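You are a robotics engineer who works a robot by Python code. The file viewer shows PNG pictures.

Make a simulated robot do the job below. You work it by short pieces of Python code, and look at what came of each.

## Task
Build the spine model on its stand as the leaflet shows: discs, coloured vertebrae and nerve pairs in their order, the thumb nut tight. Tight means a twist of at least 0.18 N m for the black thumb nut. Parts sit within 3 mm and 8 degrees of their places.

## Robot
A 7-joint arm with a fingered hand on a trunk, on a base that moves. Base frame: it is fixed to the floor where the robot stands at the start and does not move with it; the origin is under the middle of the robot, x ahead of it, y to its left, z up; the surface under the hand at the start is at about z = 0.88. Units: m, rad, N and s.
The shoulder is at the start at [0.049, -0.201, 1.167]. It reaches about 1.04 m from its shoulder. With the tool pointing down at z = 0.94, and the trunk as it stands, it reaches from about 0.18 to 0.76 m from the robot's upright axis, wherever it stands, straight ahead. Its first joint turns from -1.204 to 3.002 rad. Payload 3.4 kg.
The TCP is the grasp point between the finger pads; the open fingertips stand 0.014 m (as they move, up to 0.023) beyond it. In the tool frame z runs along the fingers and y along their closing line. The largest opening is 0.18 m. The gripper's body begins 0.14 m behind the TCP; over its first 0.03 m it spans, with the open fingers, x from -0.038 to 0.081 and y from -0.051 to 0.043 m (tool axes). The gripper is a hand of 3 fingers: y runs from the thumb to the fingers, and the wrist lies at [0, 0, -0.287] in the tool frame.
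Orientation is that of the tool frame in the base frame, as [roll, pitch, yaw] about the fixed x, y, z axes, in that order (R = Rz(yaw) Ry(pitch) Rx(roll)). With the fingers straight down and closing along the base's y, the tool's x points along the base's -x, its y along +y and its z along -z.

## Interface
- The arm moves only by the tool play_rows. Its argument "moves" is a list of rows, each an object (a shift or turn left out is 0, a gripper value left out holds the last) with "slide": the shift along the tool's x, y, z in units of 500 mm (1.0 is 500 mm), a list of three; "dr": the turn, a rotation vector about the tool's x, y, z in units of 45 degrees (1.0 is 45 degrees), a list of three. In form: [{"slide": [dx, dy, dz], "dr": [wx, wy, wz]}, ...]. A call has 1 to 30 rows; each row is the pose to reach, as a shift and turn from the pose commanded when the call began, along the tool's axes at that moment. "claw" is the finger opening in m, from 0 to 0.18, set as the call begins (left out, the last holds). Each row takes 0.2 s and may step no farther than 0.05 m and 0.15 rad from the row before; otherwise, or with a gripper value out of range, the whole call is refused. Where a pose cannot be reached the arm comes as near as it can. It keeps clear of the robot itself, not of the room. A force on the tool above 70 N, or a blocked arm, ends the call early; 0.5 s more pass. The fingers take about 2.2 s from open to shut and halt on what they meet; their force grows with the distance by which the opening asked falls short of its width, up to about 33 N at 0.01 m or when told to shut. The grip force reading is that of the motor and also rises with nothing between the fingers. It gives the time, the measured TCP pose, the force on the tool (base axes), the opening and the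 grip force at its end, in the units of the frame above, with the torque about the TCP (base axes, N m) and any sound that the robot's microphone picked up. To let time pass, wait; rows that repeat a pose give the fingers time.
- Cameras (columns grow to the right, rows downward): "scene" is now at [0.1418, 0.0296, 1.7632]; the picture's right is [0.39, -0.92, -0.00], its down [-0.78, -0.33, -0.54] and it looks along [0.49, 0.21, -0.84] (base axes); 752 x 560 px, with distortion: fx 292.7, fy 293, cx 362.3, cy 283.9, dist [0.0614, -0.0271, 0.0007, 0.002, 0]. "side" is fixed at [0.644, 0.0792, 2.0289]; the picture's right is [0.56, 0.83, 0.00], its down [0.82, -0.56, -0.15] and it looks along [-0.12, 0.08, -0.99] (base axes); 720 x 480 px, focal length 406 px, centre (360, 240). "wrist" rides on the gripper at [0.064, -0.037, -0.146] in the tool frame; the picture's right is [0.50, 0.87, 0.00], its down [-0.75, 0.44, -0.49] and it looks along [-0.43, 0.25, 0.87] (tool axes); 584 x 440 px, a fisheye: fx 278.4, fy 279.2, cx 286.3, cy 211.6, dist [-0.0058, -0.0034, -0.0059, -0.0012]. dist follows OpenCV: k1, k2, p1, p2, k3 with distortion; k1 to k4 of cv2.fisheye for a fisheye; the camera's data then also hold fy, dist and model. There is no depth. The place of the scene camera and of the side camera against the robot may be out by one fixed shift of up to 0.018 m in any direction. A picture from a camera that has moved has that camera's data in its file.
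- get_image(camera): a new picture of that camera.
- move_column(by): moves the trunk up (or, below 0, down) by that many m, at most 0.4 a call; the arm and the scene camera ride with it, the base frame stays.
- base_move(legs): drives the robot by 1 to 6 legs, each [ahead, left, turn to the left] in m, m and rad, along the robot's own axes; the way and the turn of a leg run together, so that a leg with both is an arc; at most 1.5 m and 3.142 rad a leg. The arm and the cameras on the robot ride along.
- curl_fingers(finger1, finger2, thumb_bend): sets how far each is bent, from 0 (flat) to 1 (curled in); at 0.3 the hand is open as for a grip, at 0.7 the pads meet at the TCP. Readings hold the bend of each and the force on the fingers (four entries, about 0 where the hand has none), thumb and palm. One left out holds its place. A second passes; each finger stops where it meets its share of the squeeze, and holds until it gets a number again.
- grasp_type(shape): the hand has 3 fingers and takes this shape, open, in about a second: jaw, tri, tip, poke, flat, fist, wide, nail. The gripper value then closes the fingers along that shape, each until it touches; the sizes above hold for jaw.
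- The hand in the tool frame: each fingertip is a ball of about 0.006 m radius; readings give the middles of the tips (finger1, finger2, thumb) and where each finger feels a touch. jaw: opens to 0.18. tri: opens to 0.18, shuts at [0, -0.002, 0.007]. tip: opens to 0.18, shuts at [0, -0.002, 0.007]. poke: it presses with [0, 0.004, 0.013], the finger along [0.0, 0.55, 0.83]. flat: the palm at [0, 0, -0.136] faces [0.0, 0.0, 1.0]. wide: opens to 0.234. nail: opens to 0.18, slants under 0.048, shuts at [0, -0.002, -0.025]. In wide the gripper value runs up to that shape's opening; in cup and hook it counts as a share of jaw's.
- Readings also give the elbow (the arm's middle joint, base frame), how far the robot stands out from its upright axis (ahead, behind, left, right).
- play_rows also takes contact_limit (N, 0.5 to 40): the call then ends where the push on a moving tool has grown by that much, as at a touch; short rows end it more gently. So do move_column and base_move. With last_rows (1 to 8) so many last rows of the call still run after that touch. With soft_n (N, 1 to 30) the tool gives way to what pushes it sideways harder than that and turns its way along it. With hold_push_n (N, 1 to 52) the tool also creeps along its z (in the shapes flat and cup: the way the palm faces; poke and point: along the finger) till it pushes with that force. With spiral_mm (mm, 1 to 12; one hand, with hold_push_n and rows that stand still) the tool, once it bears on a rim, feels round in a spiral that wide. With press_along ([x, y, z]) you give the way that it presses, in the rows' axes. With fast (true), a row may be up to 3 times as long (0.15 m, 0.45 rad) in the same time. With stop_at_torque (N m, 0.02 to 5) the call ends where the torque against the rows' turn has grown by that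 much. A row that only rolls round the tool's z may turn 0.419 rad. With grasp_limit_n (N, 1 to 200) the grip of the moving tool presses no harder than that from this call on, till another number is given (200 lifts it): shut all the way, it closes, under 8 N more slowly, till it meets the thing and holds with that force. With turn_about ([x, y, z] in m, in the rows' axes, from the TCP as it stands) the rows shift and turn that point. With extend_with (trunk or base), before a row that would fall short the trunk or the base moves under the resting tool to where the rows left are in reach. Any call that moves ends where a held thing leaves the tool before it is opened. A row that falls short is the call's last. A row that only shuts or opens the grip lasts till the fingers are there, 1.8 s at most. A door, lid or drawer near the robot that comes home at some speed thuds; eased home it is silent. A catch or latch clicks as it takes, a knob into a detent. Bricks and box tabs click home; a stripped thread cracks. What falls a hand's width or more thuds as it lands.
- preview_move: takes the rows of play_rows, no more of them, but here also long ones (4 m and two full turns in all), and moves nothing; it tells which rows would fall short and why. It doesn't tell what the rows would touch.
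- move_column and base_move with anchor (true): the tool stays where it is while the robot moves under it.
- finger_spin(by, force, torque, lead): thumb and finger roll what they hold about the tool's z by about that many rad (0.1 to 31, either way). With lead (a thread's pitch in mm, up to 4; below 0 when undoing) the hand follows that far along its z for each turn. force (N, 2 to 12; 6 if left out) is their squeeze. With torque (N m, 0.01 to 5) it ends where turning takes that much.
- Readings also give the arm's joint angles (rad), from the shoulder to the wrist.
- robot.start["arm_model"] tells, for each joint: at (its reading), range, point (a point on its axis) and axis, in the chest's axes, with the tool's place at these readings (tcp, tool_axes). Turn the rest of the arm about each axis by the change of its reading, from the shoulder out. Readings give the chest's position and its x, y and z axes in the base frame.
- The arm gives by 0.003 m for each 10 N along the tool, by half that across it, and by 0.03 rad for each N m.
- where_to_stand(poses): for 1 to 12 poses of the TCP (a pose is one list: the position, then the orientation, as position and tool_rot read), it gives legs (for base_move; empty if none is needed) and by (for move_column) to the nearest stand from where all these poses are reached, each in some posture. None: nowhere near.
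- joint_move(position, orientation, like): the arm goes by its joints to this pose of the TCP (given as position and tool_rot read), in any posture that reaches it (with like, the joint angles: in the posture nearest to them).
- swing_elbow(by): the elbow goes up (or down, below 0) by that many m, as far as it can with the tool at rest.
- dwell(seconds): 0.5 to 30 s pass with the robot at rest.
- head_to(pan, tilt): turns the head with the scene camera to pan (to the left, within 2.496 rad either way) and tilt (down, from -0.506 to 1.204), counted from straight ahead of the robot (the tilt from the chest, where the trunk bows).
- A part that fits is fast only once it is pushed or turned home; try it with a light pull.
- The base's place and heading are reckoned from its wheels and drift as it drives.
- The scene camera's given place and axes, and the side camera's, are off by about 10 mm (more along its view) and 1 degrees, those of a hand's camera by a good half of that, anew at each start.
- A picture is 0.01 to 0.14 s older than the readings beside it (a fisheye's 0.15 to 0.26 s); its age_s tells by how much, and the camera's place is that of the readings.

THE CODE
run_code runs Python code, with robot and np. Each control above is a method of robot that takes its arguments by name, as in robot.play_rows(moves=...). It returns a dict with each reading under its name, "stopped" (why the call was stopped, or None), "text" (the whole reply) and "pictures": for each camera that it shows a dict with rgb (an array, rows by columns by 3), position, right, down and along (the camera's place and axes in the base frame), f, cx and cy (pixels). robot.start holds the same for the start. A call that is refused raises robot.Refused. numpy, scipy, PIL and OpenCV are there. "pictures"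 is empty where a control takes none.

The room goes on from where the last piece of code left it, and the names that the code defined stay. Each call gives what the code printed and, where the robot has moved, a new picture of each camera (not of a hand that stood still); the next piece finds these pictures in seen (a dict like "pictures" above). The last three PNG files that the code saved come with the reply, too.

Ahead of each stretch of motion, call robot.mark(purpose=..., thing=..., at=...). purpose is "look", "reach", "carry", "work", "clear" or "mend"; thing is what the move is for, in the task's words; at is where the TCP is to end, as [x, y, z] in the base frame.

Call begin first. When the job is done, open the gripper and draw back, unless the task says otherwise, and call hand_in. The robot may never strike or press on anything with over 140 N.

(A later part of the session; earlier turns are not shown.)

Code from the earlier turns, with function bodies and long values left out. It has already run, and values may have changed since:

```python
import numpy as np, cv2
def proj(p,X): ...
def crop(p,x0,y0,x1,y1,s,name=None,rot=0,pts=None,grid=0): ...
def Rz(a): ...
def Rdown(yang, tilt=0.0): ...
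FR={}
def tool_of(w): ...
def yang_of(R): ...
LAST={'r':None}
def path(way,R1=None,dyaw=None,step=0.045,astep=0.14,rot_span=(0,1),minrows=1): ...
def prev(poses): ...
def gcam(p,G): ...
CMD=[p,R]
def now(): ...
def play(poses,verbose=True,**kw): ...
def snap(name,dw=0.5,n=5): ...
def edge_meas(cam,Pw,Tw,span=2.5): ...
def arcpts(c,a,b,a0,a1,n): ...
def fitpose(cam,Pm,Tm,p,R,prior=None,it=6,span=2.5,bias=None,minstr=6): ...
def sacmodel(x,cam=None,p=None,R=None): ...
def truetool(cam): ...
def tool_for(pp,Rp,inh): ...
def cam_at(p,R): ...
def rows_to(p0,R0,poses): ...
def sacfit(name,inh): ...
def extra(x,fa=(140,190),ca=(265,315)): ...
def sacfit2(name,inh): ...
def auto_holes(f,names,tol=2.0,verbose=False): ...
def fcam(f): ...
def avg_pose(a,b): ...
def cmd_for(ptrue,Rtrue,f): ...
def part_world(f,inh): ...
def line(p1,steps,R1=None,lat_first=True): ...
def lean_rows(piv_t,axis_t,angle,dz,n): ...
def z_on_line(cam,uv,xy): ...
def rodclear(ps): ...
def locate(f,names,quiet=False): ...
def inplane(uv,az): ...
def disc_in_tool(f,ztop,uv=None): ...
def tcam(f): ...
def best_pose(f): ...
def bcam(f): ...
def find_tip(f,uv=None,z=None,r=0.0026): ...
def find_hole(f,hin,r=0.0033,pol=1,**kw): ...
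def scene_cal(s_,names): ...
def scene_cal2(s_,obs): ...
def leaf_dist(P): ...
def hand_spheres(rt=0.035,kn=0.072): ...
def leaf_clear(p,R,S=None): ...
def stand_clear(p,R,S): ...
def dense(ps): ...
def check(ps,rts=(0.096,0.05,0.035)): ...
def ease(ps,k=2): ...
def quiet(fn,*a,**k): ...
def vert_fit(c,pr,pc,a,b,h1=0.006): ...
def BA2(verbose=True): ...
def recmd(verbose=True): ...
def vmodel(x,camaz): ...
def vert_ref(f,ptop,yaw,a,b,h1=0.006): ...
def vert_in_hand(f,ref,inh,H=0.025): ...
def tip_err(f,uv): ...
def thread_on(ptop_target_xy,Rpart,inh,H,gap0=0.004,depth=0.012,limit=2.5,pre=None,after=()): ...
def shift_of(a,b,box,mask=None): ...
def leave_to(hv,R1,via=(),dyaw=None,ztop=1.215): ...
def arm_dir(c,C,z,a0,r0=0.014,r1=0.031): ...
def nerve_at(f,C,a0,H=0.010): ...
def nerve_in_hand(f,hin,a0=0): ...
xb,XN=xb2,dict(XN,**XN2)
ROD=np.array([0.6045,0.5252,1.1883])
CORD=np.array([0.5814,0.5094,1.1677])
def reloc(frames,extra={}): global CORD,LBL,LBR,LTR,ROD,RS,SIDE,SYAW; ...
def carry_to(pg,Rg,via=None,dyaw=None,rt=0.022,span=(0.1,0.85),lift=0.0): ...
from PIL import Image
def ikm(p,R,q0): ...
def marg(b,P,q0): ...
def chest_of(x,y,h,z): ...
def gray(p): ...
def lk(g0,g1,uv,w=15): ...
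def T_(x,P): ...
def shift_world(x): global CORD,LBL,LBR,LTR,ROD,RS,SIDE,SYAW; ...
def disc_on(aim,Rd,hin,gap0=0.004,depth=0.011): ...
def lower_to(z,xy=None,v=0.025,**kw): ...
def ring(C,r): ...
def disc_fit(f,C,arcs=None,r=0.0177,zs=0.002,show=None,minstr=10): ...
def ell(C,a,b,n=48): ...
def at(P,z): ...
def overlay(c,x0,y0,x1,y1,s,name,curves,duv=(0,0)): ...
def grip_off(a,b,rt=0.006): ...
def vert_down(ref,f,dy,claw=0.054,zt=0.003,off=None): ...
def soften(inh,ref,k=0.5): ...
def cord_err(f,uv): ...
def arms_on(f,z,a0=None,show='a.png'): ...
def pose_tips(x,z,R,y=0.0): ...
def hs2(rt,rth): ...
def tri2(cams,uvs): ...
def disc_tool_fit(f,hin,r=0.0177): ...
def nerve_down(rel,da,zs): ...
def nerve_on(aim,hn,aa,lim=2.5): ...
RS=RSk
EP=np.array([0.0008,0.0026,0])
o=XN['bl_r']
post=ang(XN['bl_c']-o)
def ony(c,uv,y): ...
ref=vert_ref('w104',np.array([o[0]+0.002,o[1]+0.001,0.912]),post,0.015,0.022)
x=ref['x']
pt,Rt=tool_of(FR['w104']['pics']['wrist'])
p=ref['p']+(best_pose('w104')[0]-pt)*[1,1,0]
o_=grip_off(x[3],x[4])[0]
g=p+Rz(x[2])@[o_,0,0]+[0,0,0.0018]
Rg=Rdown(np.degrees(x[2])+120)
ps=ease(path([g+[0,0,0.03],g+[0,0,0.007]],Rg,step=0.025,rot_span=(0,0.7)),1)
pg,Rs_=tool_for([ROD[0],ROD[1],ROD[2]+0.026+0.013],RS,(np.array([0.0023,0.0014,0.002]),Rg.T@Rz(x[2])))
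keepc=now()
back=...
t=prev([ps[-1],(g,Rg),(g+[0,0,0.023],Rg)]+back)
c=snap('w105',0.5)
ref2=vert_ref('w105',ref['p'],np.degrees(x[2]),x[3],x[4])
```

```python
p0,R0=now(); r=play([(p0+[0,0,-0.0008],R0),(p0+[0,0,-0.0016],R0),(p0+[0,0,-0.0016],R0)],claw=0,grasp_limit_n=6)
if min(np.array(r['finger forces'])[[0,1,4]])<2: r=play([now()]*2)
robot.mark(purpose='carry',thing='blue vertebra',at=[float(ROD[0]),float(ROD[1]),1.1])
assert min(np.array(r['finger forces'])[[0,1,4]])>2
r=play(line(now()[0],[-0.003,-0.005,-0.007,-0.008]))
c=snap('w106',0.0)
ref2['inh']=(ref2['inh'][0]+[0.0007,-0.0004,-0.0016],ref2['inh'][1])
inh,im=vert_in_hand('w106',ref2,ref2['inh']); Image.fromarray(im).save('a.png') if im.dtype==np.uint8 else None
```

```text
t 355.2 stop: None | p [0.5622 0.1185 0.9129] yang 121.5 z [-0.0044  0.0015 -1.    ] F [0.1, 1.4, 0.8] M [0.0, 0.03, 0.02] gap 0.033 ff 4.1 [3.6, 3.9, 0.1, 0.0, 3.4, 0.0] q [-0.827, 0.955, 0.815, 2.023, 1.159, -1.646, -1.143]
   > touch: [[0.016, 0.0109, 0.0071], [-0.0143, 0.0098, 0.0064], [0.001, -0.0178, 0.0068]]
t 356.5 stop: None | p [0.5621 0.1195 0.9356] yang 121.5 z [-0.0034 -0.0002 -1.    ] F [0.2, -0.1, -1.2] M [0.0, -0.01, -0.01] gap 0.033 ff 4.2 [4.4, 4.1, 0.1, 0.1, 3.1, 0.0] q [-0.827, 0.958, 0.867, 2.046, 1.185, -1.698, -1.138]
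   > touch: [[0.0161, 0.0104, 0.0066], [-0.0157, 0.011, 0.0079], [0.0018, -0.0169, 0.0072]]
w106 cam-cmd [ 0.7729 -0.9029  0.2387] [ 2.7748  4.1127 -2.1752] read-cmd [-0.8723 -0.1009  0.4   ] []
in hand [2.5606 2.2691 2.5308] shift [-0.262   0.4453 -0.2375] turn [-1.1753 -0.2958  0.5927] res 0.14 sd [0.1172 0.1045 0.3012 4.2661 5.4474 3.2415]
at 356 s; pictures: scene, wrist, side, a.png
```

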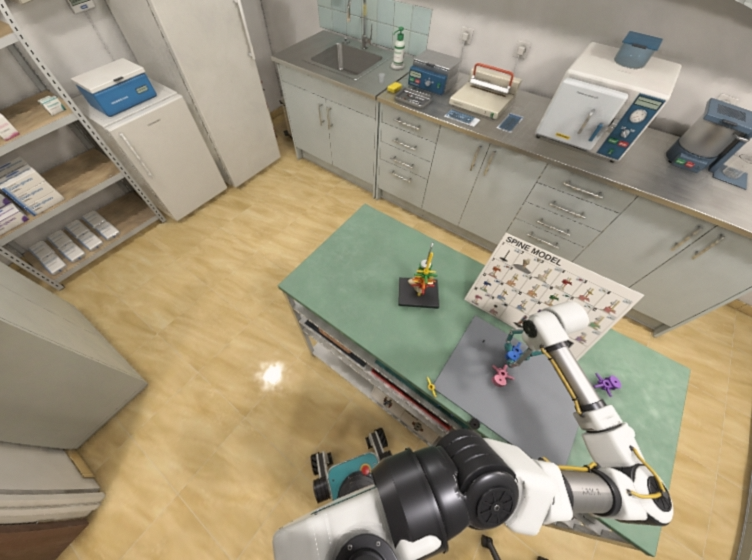

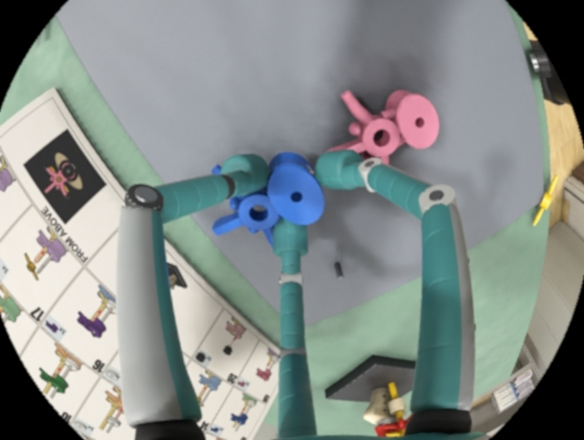

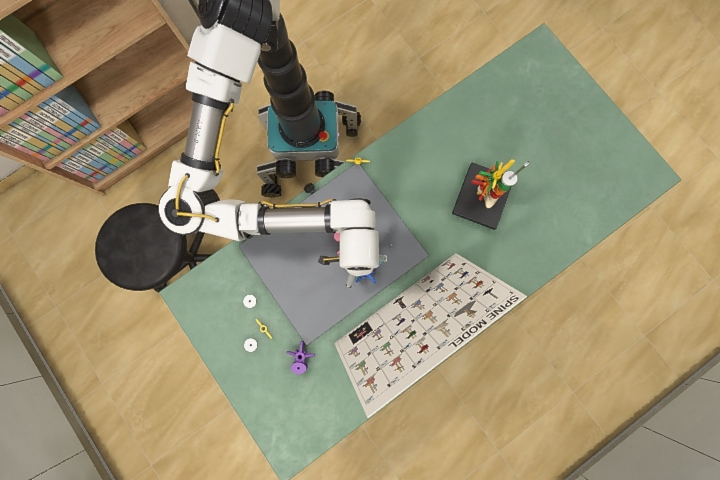

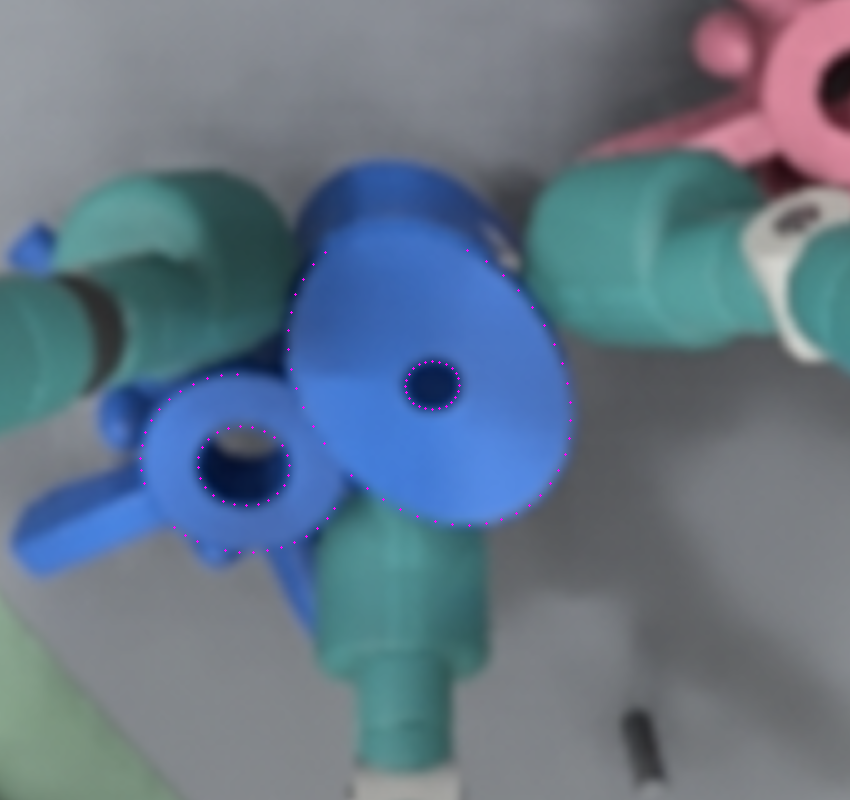

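```python
H=0.026; inh2=soften(inh,ref2)
pg,Rg=tool_for([ROD[0],ROD[1],ROD[2]+H+0.013],RS,inh2); print(pg,yang_of(Rg),Rg[:,2])
p0=now()[0]
ps=carry_to(pg+[-0.004,-0.034,0],Rg,via=[p0+[0.002,0.02,0.08],[0.57,0.26,1.16],[0.585,0.41,pg[2]+0.002]],span=(0.08,0.92))
r=play(ps)
c=snap('w107',0.8)
inh,im=vert_in_hand('w107',ref2,inh)
u=proj(bcam('w107'),np.array([ROD,CORD])); print(u)
crop(c,200,80,380,260,6,'a.png',pts=u)
```

```text
[0.5996 0.5234 1.2294] -26.14863462739186 [ 0.0123 -0.0078 -0.9999]
24 every row is in reach
 r 0.022 stand 0.033 leaf 0.1211
t 362.5 stop: None | p [0.5966 0.4886 1.2294] yang -26.1 z [ 0.0135 -0.0033 -0.9999] F [-1.0, 0.1, -1.0] M [-0.02, -0.01, 0.01] gap 0.0336 ff 4.2 [4.6, 4.1, 0.0, 0.0, 2.9, 0.0] q [-0.812, 2.136, 0.944, 1.543, 1.925, -1.623, 1.876]
   > touch: [[0.0157, 0.0098, 0.0073], [-0.0153, 0.0105, 0.007], [0.0009, -0.0169, 0.0068]]
w107 cam-cmd [-0.56   -2.4923 -0.0711] [ 3.2282 -1.5658  1.3098] read-cmd [ 0.855  -0.7222 -0.0945] ['mean force: [0.03, -0.09, -0.43]']
in hand [2.236  2.4654 2.3818] shift [-0.0782  0.7769 -0.088 ] turn [-2.0342 -0.3944  0.9612] res 0.21 sd [0.1397 0.1058 0.3528 5.8073 6.507  3.8047]
[[303.1645 126.1699]
 [269.5649 138.37  ]]
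at 363 s; pictures: scene, wrist, side, a.png
```

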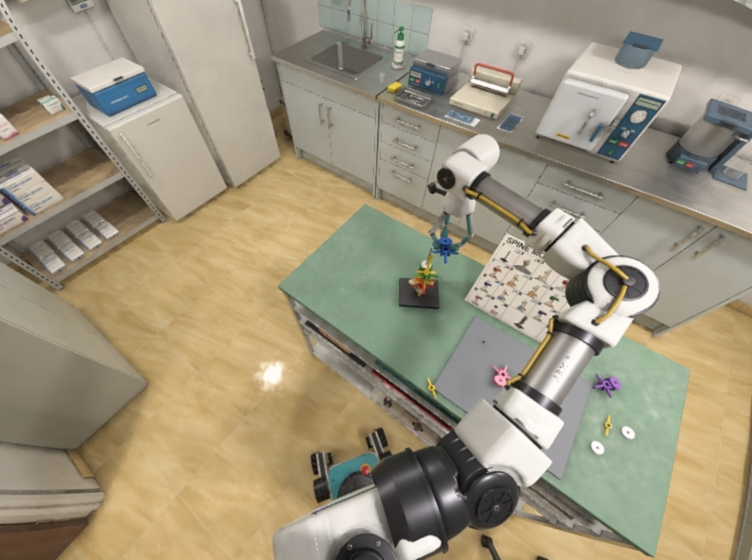

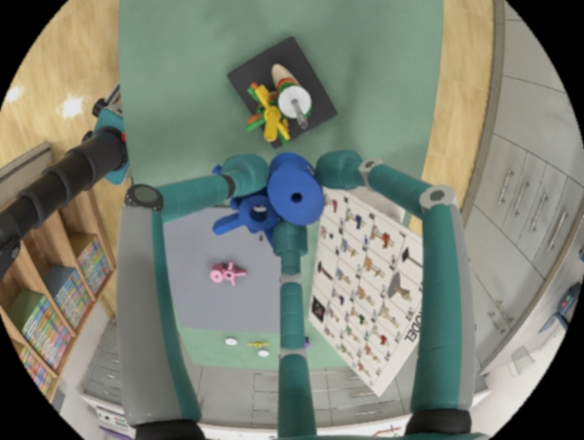

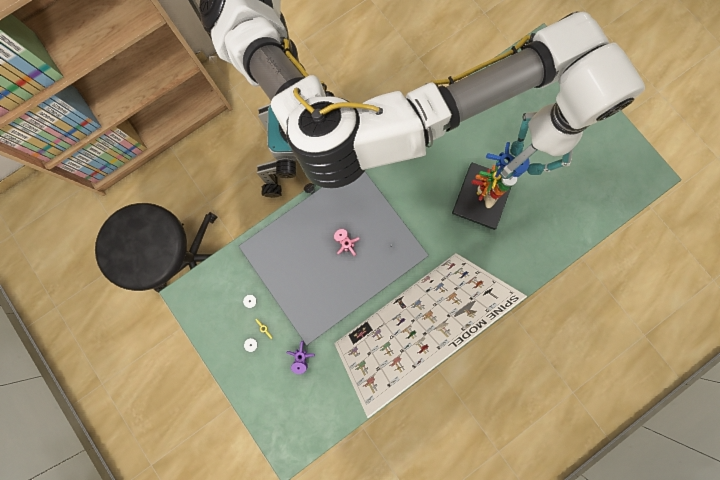

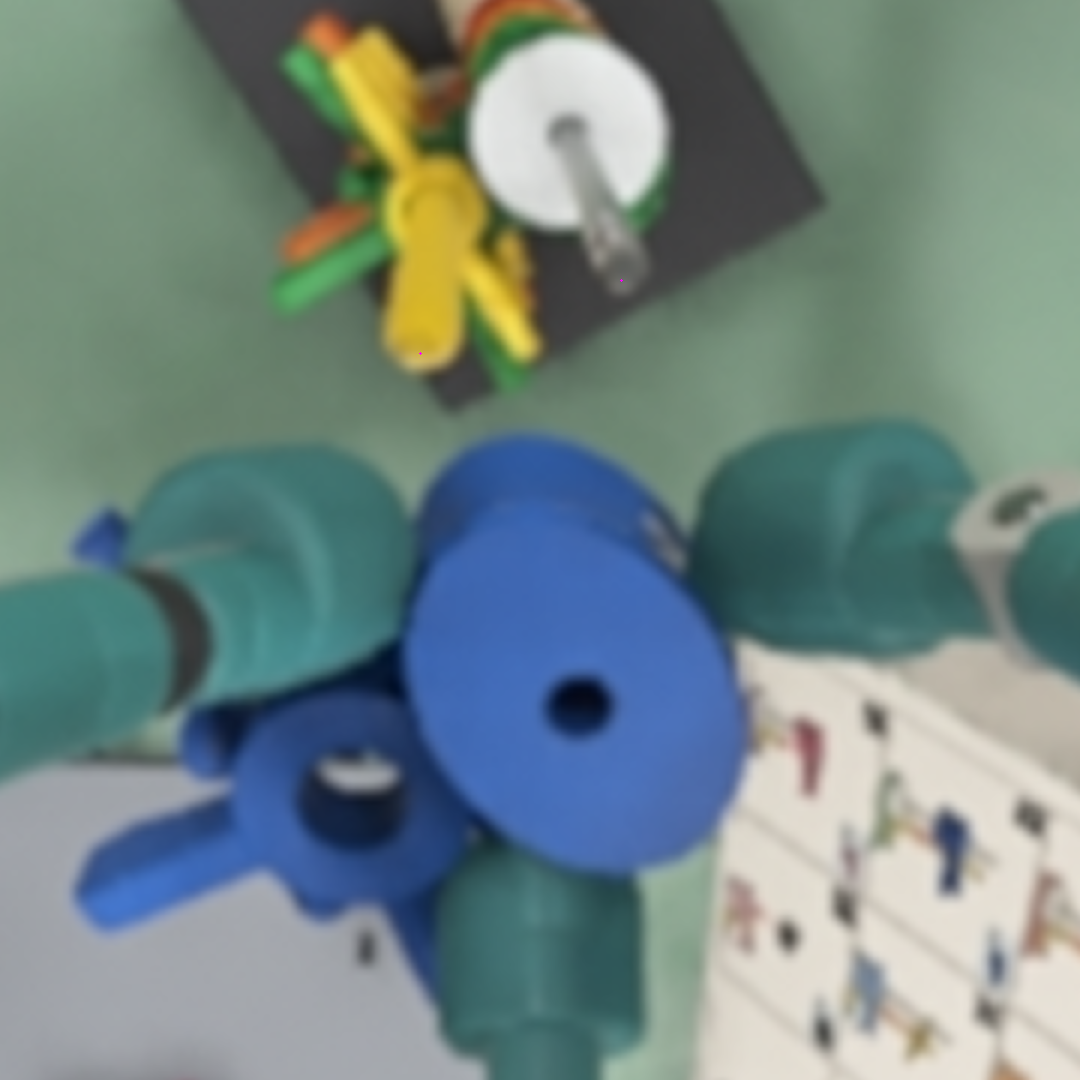

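```python
e=tip_err('w107',np.array([622,273])/6+[200,80]-0.5); e2=cord_err('w107',np.array([421,342])/6+[200,80]-0.5)
inh2=soften(inh,ref2); aim=ROD+0.55*e+0.4*EP
r=thread_on(aim,RS,inh2,H,gap0=0.004,depth=0.011,limit=2.5)
c=snap('w108',0)
inh,im=vert_in_hand('w108',ref2,inh)
crop(c,200,110,380,270,6,'a.png')
```

```text
tip seen, in commanded coordinates, minus ROD [0.2132 2.0744 0.    ]
cord tip minus CORD [0.2867 2.7502 0.    ]
t 366.8 stop: None | p [0.5995 0.5263 1.2062] yang -26.6 z [ 0.0175 -0.0088 -0.9998] F [0.0, -0.2, -0.1] M [-0.04, 0.02, 0.0] gap 0.0336 ff 4.0 [4.5, 4.1, 0.0, 0.1, 3.0, 0.1] q [-0.906, 2.222, 0.958, 1.456, 1.93, -1.567, 1.876]
   > touch: [[0.0163, 0.01, 0.0069], [-0.0143, 0.0107, 0.0073], [0.0003, -0.0171, 0.0068]]
w108 cam-cmd [ 0.2623 -1.3133  0.2808] [0.0627 0.4087 2.1528] read-cmd [-0.5337  0.286   0.3689] []
in hand [2.1986 2.4945 2.4978] shift [-0.0607  0.8211 -0.2039] turn [-1.7008 -0.6204  0.5511] res 0.21 sd [0.1335 0.0933 0.319  5.6755 6.0574 3.2437]
at 367 s; pictures: scene, wrist, side, a.png
```

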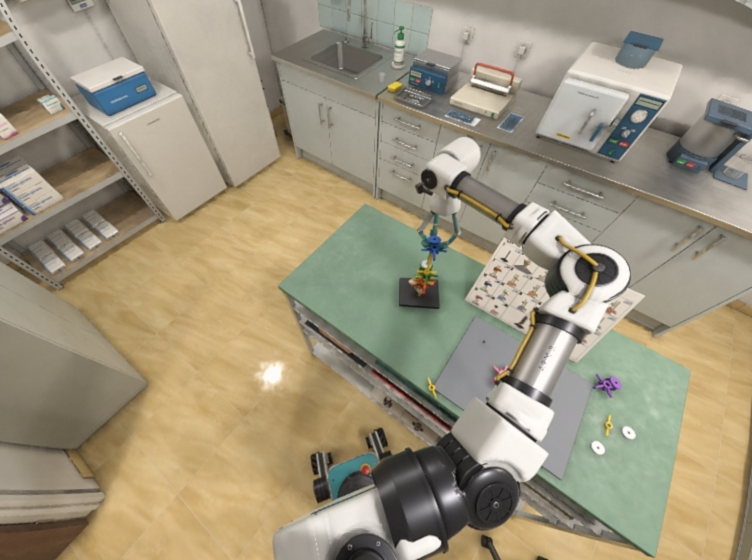

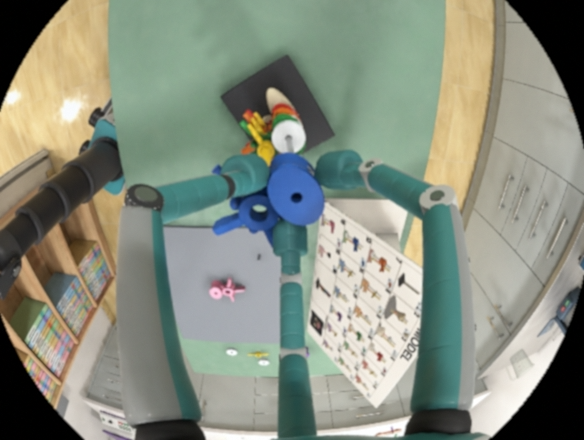

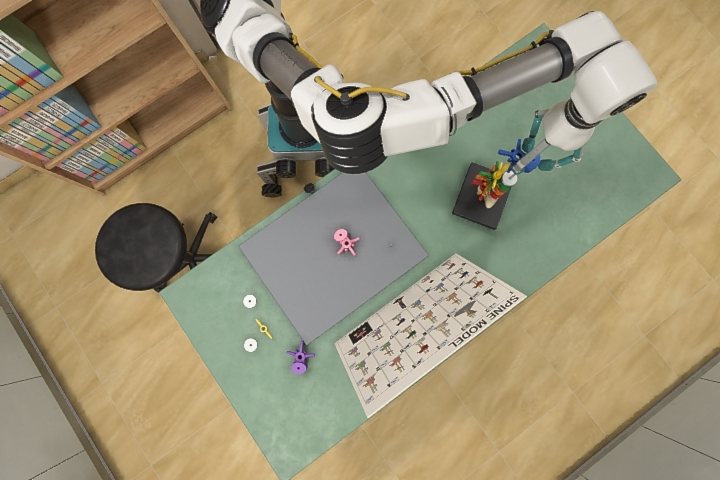

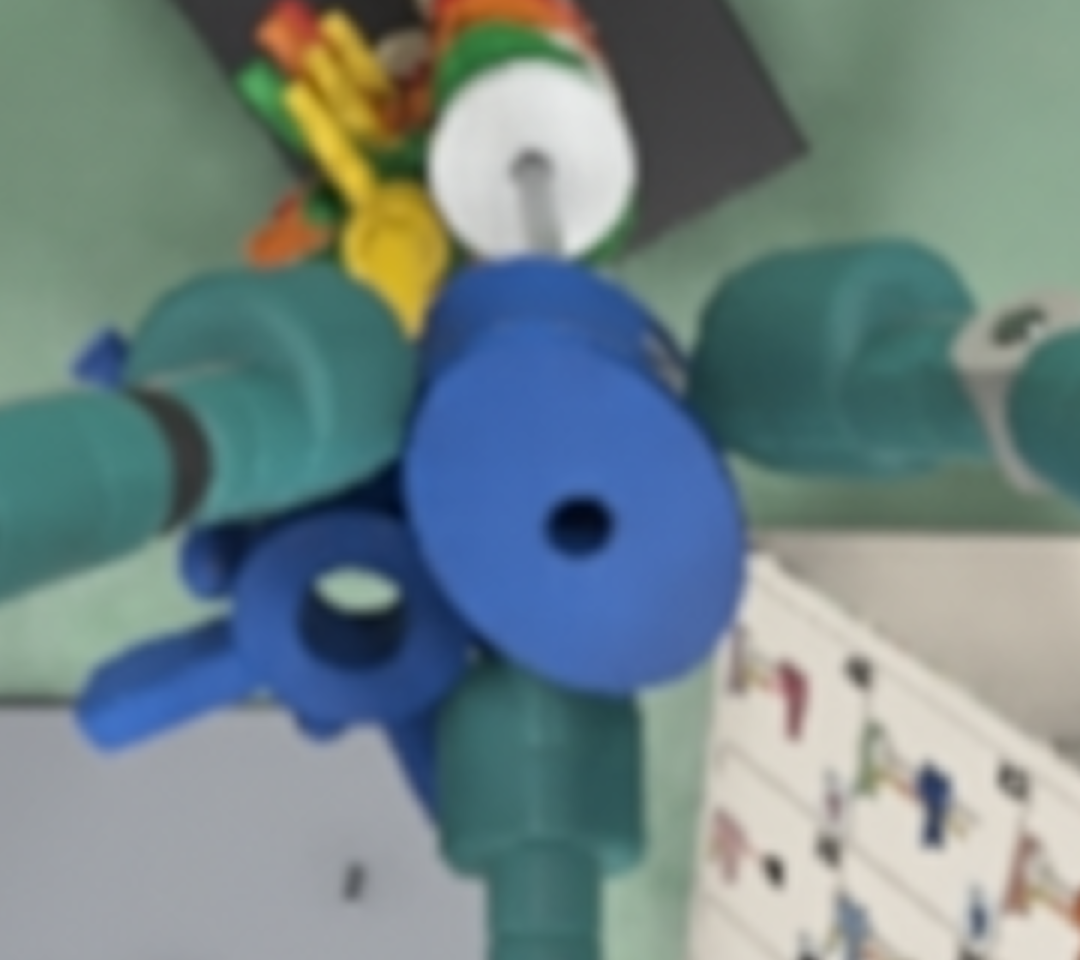

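```python
print(prev(line(now()[0],[0.04,0.04,0.03])).split('\n')[0])
r=play(line(now()[0],[0.004]*10),contact_limit=3)
if not r['stopped']:
    c=snap('w109',0); inh,im=vert_in_hand('w109',ref2,inh); crop(c,200,110,380,270,6,'a.png')
    sh=ref2['inh'][1].T@(inh[0]-ref2['inh'][0])
    if abs(sh[2])<0.003:
        r=lower_to(1.109)
        r=play(line(now()[0],[0.0014]*10),contact_limit=3)
        c=snap('w110',0.5); crop(c,200,110,380,270,6,'b.png'); inh,im=vert_in_hand('w110',ref2,inh)
```

```text
every row is in reach
t 369.2 stop: None | p [0.6002 0.5264 1.1656] yang -26.6 z [ 0.0148 -0.0097 -0.9998] F [0.5, -0.6, -0.2] M [0.01, -0.01, 0.0] gap 0.0336 ff 4.3 [4.7, 4.0, 0.0, 0.0, 2.9, 0.0] q [-0.906, 2.224, 0.866, 1.496, 1.941, -1.468, 1.881]
   > touch: [[0.0158, 0.0109, 0.0067], [-0.0147, 0.0106, 0.0074], [0.0009, -0.0168, 0.0072]]
w109 cam-cmd [ 0.1635 -2.8098  0.4168] [-0.5178  1.5871  0.4774] read-cmd [ 0.1663  0.386  -0.2311] []
in hand [2.311  2.4788 2.2863] shift [-0.1497  0.7508  0.0076] turn [-1.7486  0.3555  0.944 ] res 0.39 sd [0.1236 0.0814 0.3127 5.2034 6.902  2.9277]
t 370.6 stop: None | p [0.6001 0.5248 1.1105] yang -26.6 z [ 0.0148 -0.0097 -0.9998] F [0.0, 0.1, -0.9] M [0.02, -0.03, 0.01] gap 0.0336 ff 4.2 [4.6, 3.9, 0.0, 0.1, 2.8, 0.0] q [-0.939, 2.232, 0.77, 1.531, 1.939, -1.333, 1.888]
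   > touch: [[0.0158, 0.01, 0.0066], [-0.0151, 0.0108, 0.0071], [0.0011, -0.0169, 0.0077]]
t 373.2 stop: stopped in row 10: the force on the tool changed by as much as was asked; the commanded pose now lies on the row's line, as far along as the tool got | p [0.5998 0.5237 1.0985] yang -26.6 z [ 0.0148 -0.0097 -0.9998] F [0.0, -0.3, 1.1] M [0.0, -0.02, 0.05] gap 0.0333 ff 5.0 [5.5, 4.6, 0.0, 0.1, 3.2, 0.1] q [-0.953, 2.232, 0.763, 1.534, 1.932, -1.312, 1.892]
   > touch: [[0.0158, 0.0092, 0.0068], [-0.0145, 0.0105, 0.0085], [0.001, -0.0171, 0.0079]]
   > stopped in row 10: the force on the tool changed by as much as was asked; the commanded pose now lies on the row's line, as far along as the tool got
   cmd now [0.6001 0.5261 1.0985] moved by [0.0758 0.0778 3.519 ] [-0.039  -0.1304 -0.0347] fit 0.97
w110 cam-cmd [-0.4278 -3.5376  0.302 ] [-0.1974  2.5052  1.8123] read-cmd [-0.4095 -2.1919  0.181 ] ['mean force: [0.07, 0.11, 0.93]']
in hand [2.3355 2.4374 2.4579] shift [-0.1508  0.7032 -0.1641] turn [-1.8873  0.5886  1.1667] res 0.28 sd [0.1439 0.0973 0.3277 7.4142 6.6776 3.4338]
at 374 s; pictures: scene, wrist, side, a.png, b.png
```

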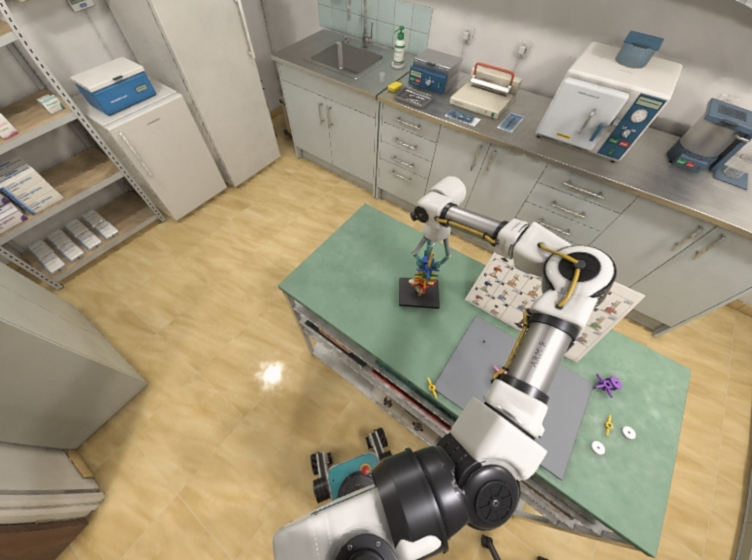

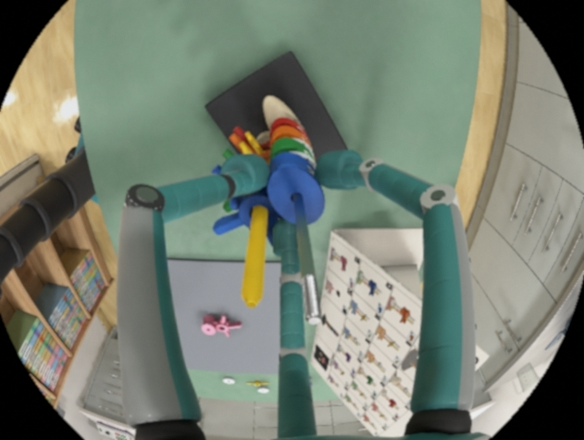

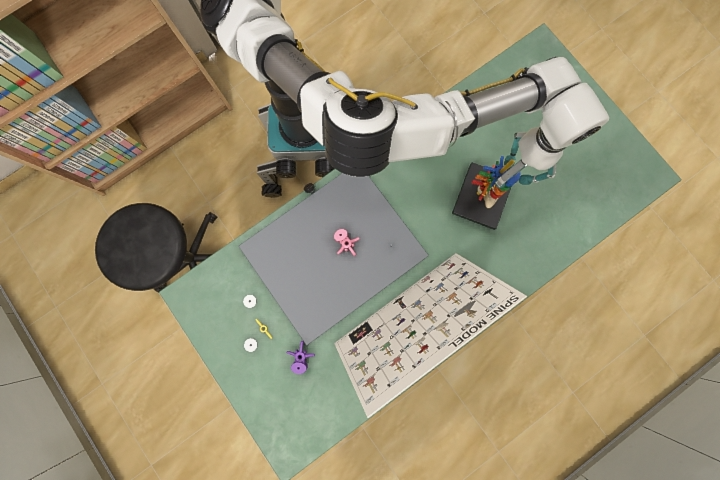

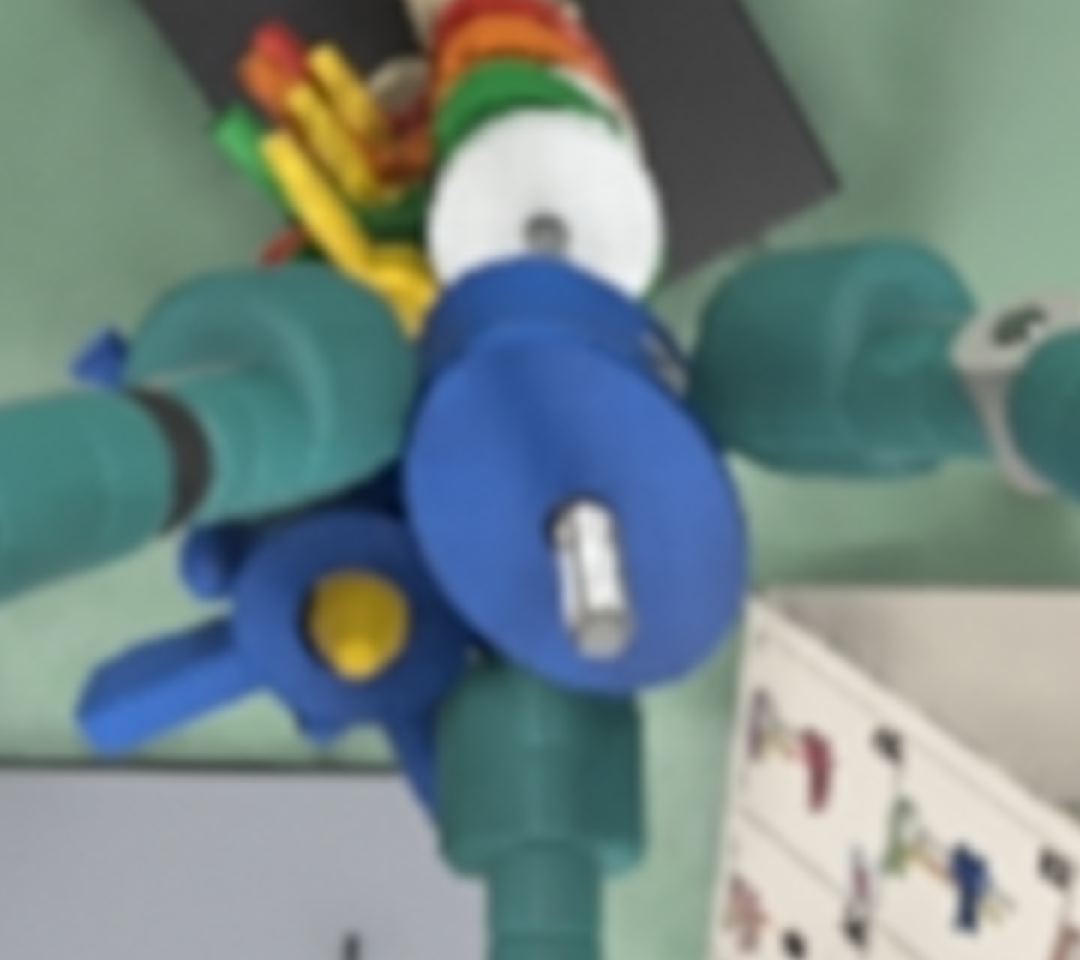

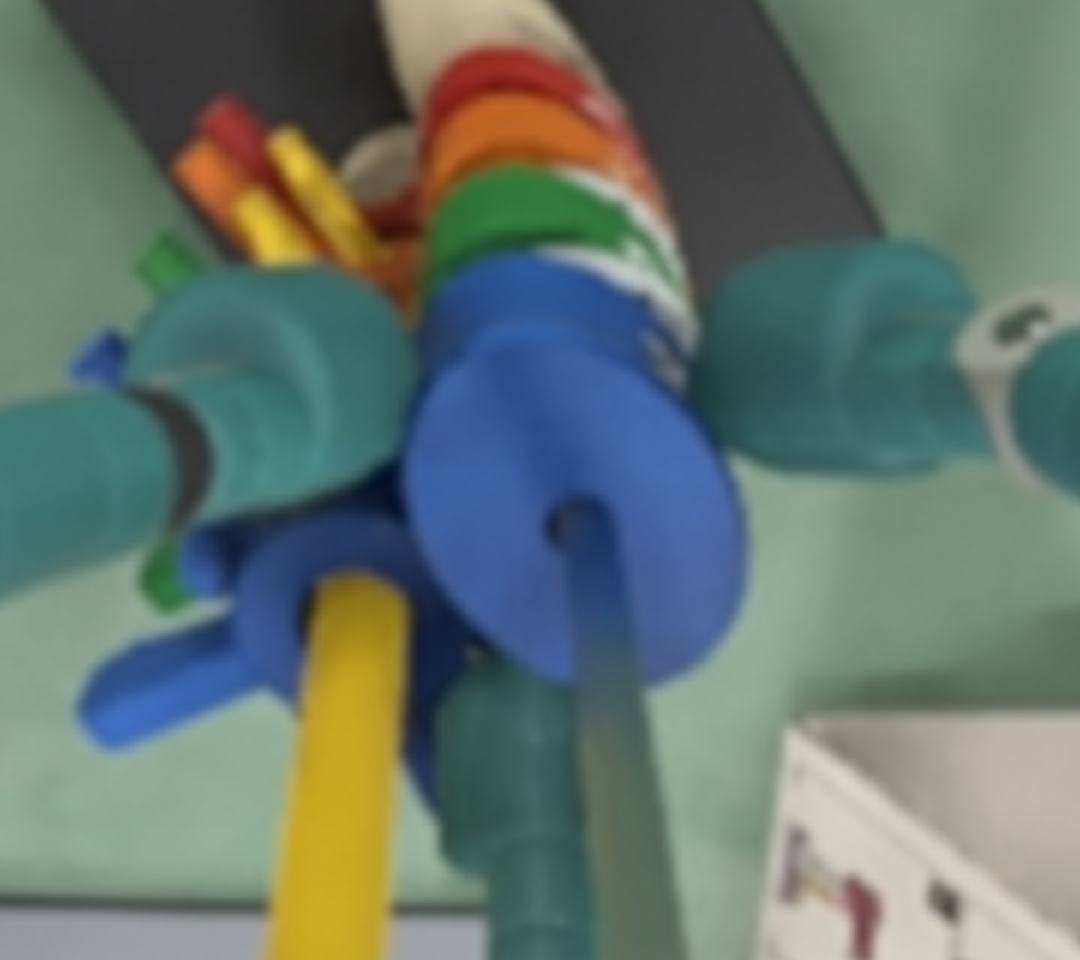

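```python
robot.mark(purpose='clear',thing='blue vertebra',at=list(map(float,now()[0])))
r=play([now()]*2,claw=0.048)
c=snap('w111',0); crop(c,200,110,380,270,6,'b.png')
C=XN['nC']+[0.0015,0.0005,0]; C[2]=0.89; hv=np.array([C[0],C[1],0.932]); R1=Rdown(-82.6)
for via in ([[0.565,0.0,1.05]],[[0.54,0.05,1.04]],[[0.53,0.05,1.08]]):
    ps=leave_to(hv,R1,via=via); t=prev(ps); print(len(ps),t.split('\n')[0])
    if 'every row' in t: break
check(ps,(0.03,)); assert 'every row' in t
robot.mark(purpose='reach',thing='nerve pair',at=[float(C[0]),float(C[1]),0.895])
r=play(ps); print(r['elbow'])
c=snap('w112',0.7)
Ch,a,rel,da=nerve_at('w112',C,7.4)
overlay(c,220,110,360,230,7,'a.png',[(ring(Ch,0.0058),'magenta'),(ring(Ch,0.0095),'magenta'),(ring(Ch-[0,0,0.01],0.0095),'blue')])
```

```text
t 375.0 stop: None | p [0.5998 0.5239 1.0983] yang -26.6 z [ 0.0148 -0.0097 -0.9998] F [0.1, 0.6, 0.7] M [0.03, 0.01, 0.01] gap 0.0489 ff 0.0 [0.1, 0.1, 0.0, 0.0, 0.1, 0.0] q [-0.953, 2.232, 0.763, 1.536, 1.932, -1.312, 1.892]
   > mean force: [-0.24, -0.04, 0.24]
w111 cam-cmd [-0.3158 -3.6375  0.0025] [-0.1936  2.3869  1.7444] read-cmd [-0.3095 -2.1919 -0.219 ] ['mean force: [-0.24, -0.04, 0.24]']
24 every row is in reach
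 r 0.03 stand 0.014 leaf 0.1409
t 381.1 stop: None | p [ 0.5609 -0.1999  0.933 ] yang -82.6 z [ 0.0018  0.0018 -1.    ] F [0.5, 0.5, -0.1] M [-0.01, 0.0, 0.03] gap 0.0485 ff 0.1 [0.1, 0.0, 0.1, 0.0, 0.0, 0.1] q [-0.974, 0.71, 1.321, 1.58, 1.127, -1.716, 1.614]
[0.1885, -0.1618, 1.1829]
w112 cam-cmd [ 0.8904 -2.2389  0.7202] [ 1.085  -0.5249 -1.8792] read-cmd [ 1.7713 -0.537   1.    ] ['mean force: [-0.09, 0.16, -0.13]']
nerve [ 0.562  -0.1995  0.89  ] r 5.23 e 0.22 arms 7.0 off 0.10 n 16 rel [  2.1135   2.1128 -42.7202] arms-tool x -0.3
at 382 s; pictures: scene, wrist, side, b.png, a.png
```

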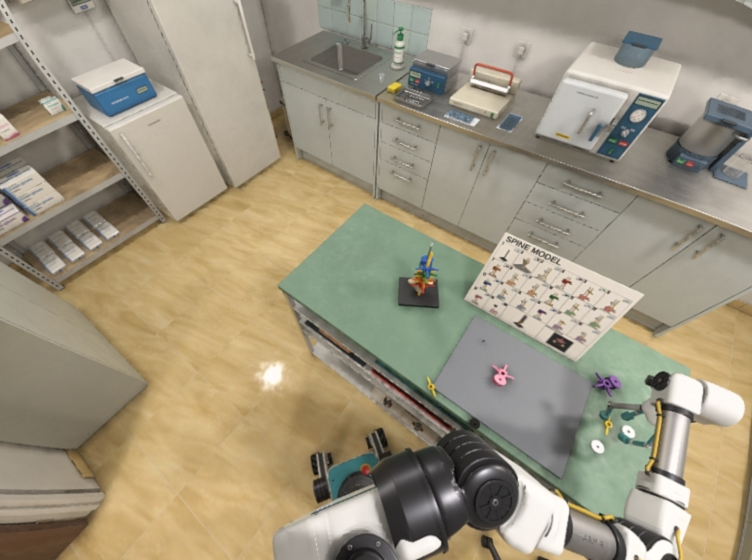

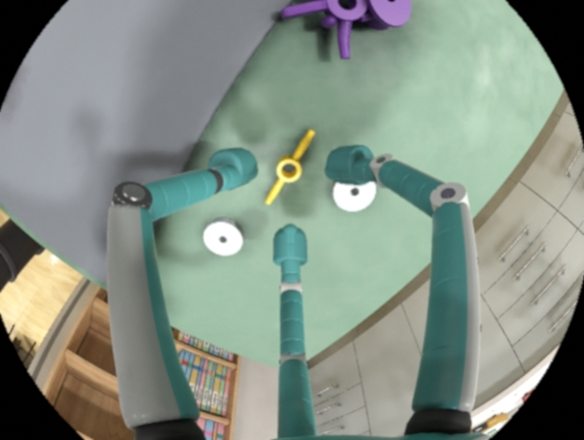

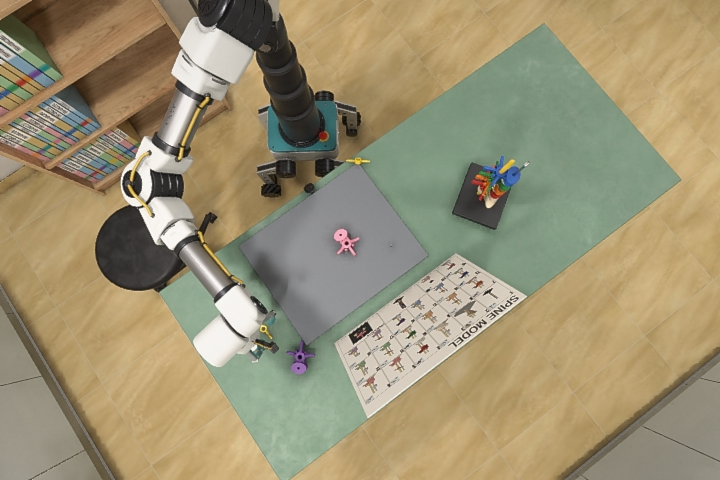

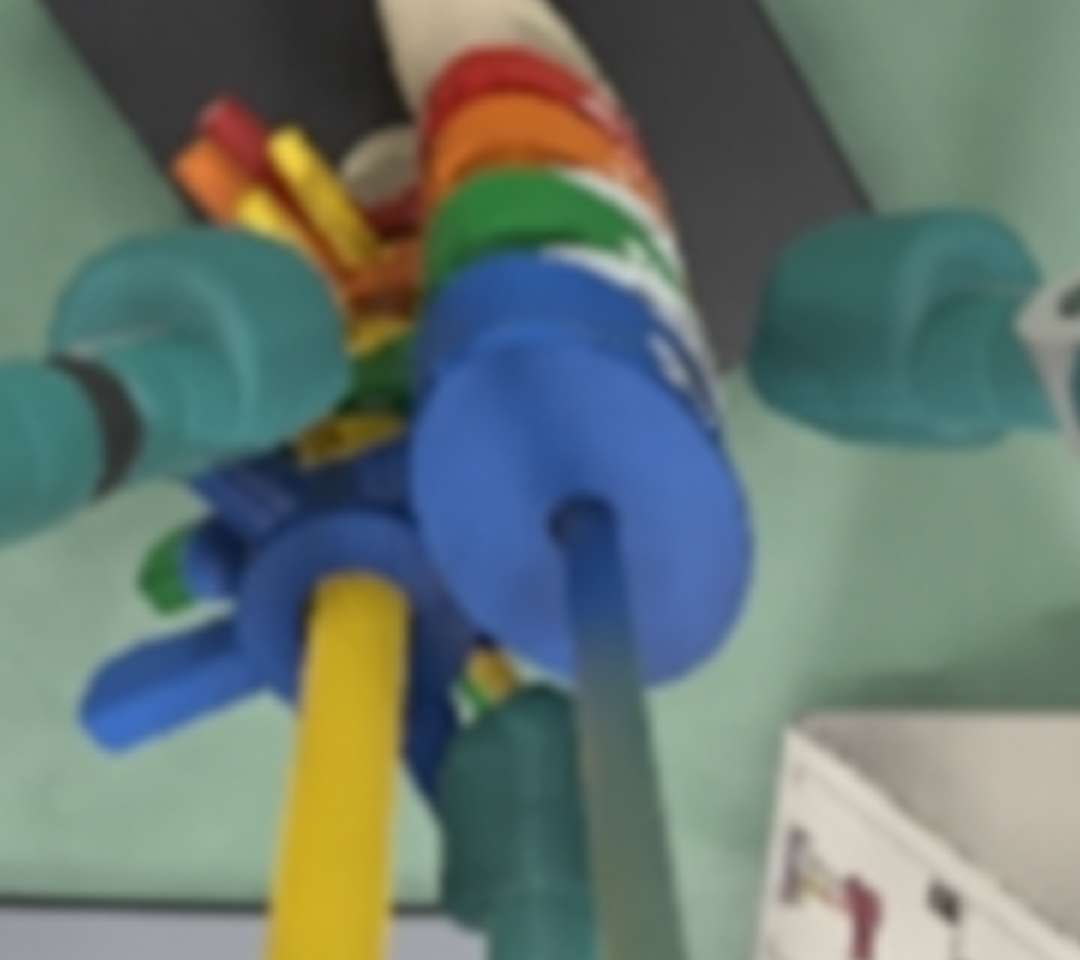

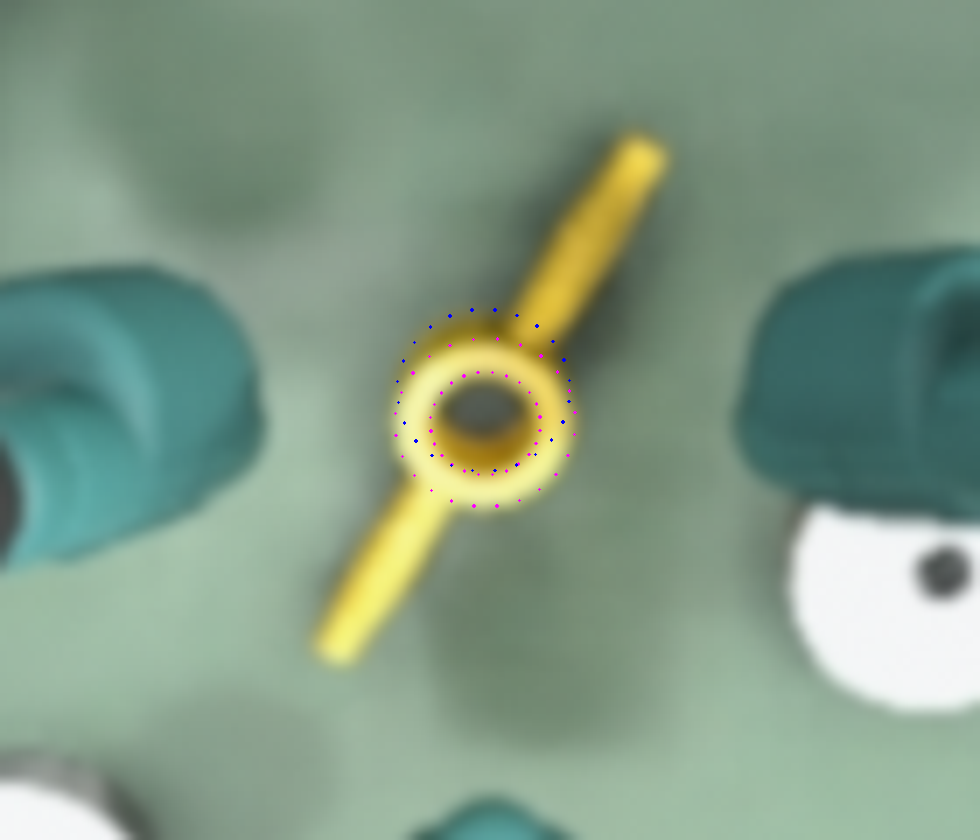

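```python
r=nerve_down(rel,da,0.880)
c=snap('w113',0)
Ch,a,rel,da=nerve_at('w113',Ch,a)
crop(c,220,130,360,250,7,'a.png',pts=proj(c,ring(Ch,0.0058)))
```

```text
t 384.9 stop: stopped in row 5: the force on the tool changed by as much as was asked; the commanded pose now lies on the row's line, as far along as the tool got | p [ 0.56   -0.1996  0.8947] yang -82.6 z [ 0.0018  0.0018 -1.    ] F [0.0, -0.2, 1.9] M [-0.01, 0.03, -0.01] gap 0.0353 ff 0.2 [0.6, 0.8, 0.0, 0.0, 0.0, 0.0] q [-0.876, 0.689, 1.25, 1.527, 1.044, -1.686, 1.574]
   > touch: [[0.0199, 0.0125, 0.0146], [-0.0208, 0.0124, 0.0137], -]
   > stopped in row 5: the force on the tool changed by as much as was asked; the commanded pose now lies on the row's line, as far along as the tool got
   cmd now [ 0.5606 -0.1982  0.8941] moved by [-0.0817 -0.5317  1.5871] [ 0.0014  0.0894 -0.0915] fit 0.88
w113 cam-cmd [ 0.6134 -1.4512  0.7463] [ 1.5703 -0.0248  4.0328] read-cmd [-0.6379 -1.3955  0.6129] []
nerve [ 0.5619 -0.1992  0.89  ] r 5.35 e 0.23 arms 7.5 off 0.12 n 16 rel [ 0.6483  0.4605 -4.8333] arms-tool x 0.2
at 385 s; pictures: scene, wrist, side, a.png
```

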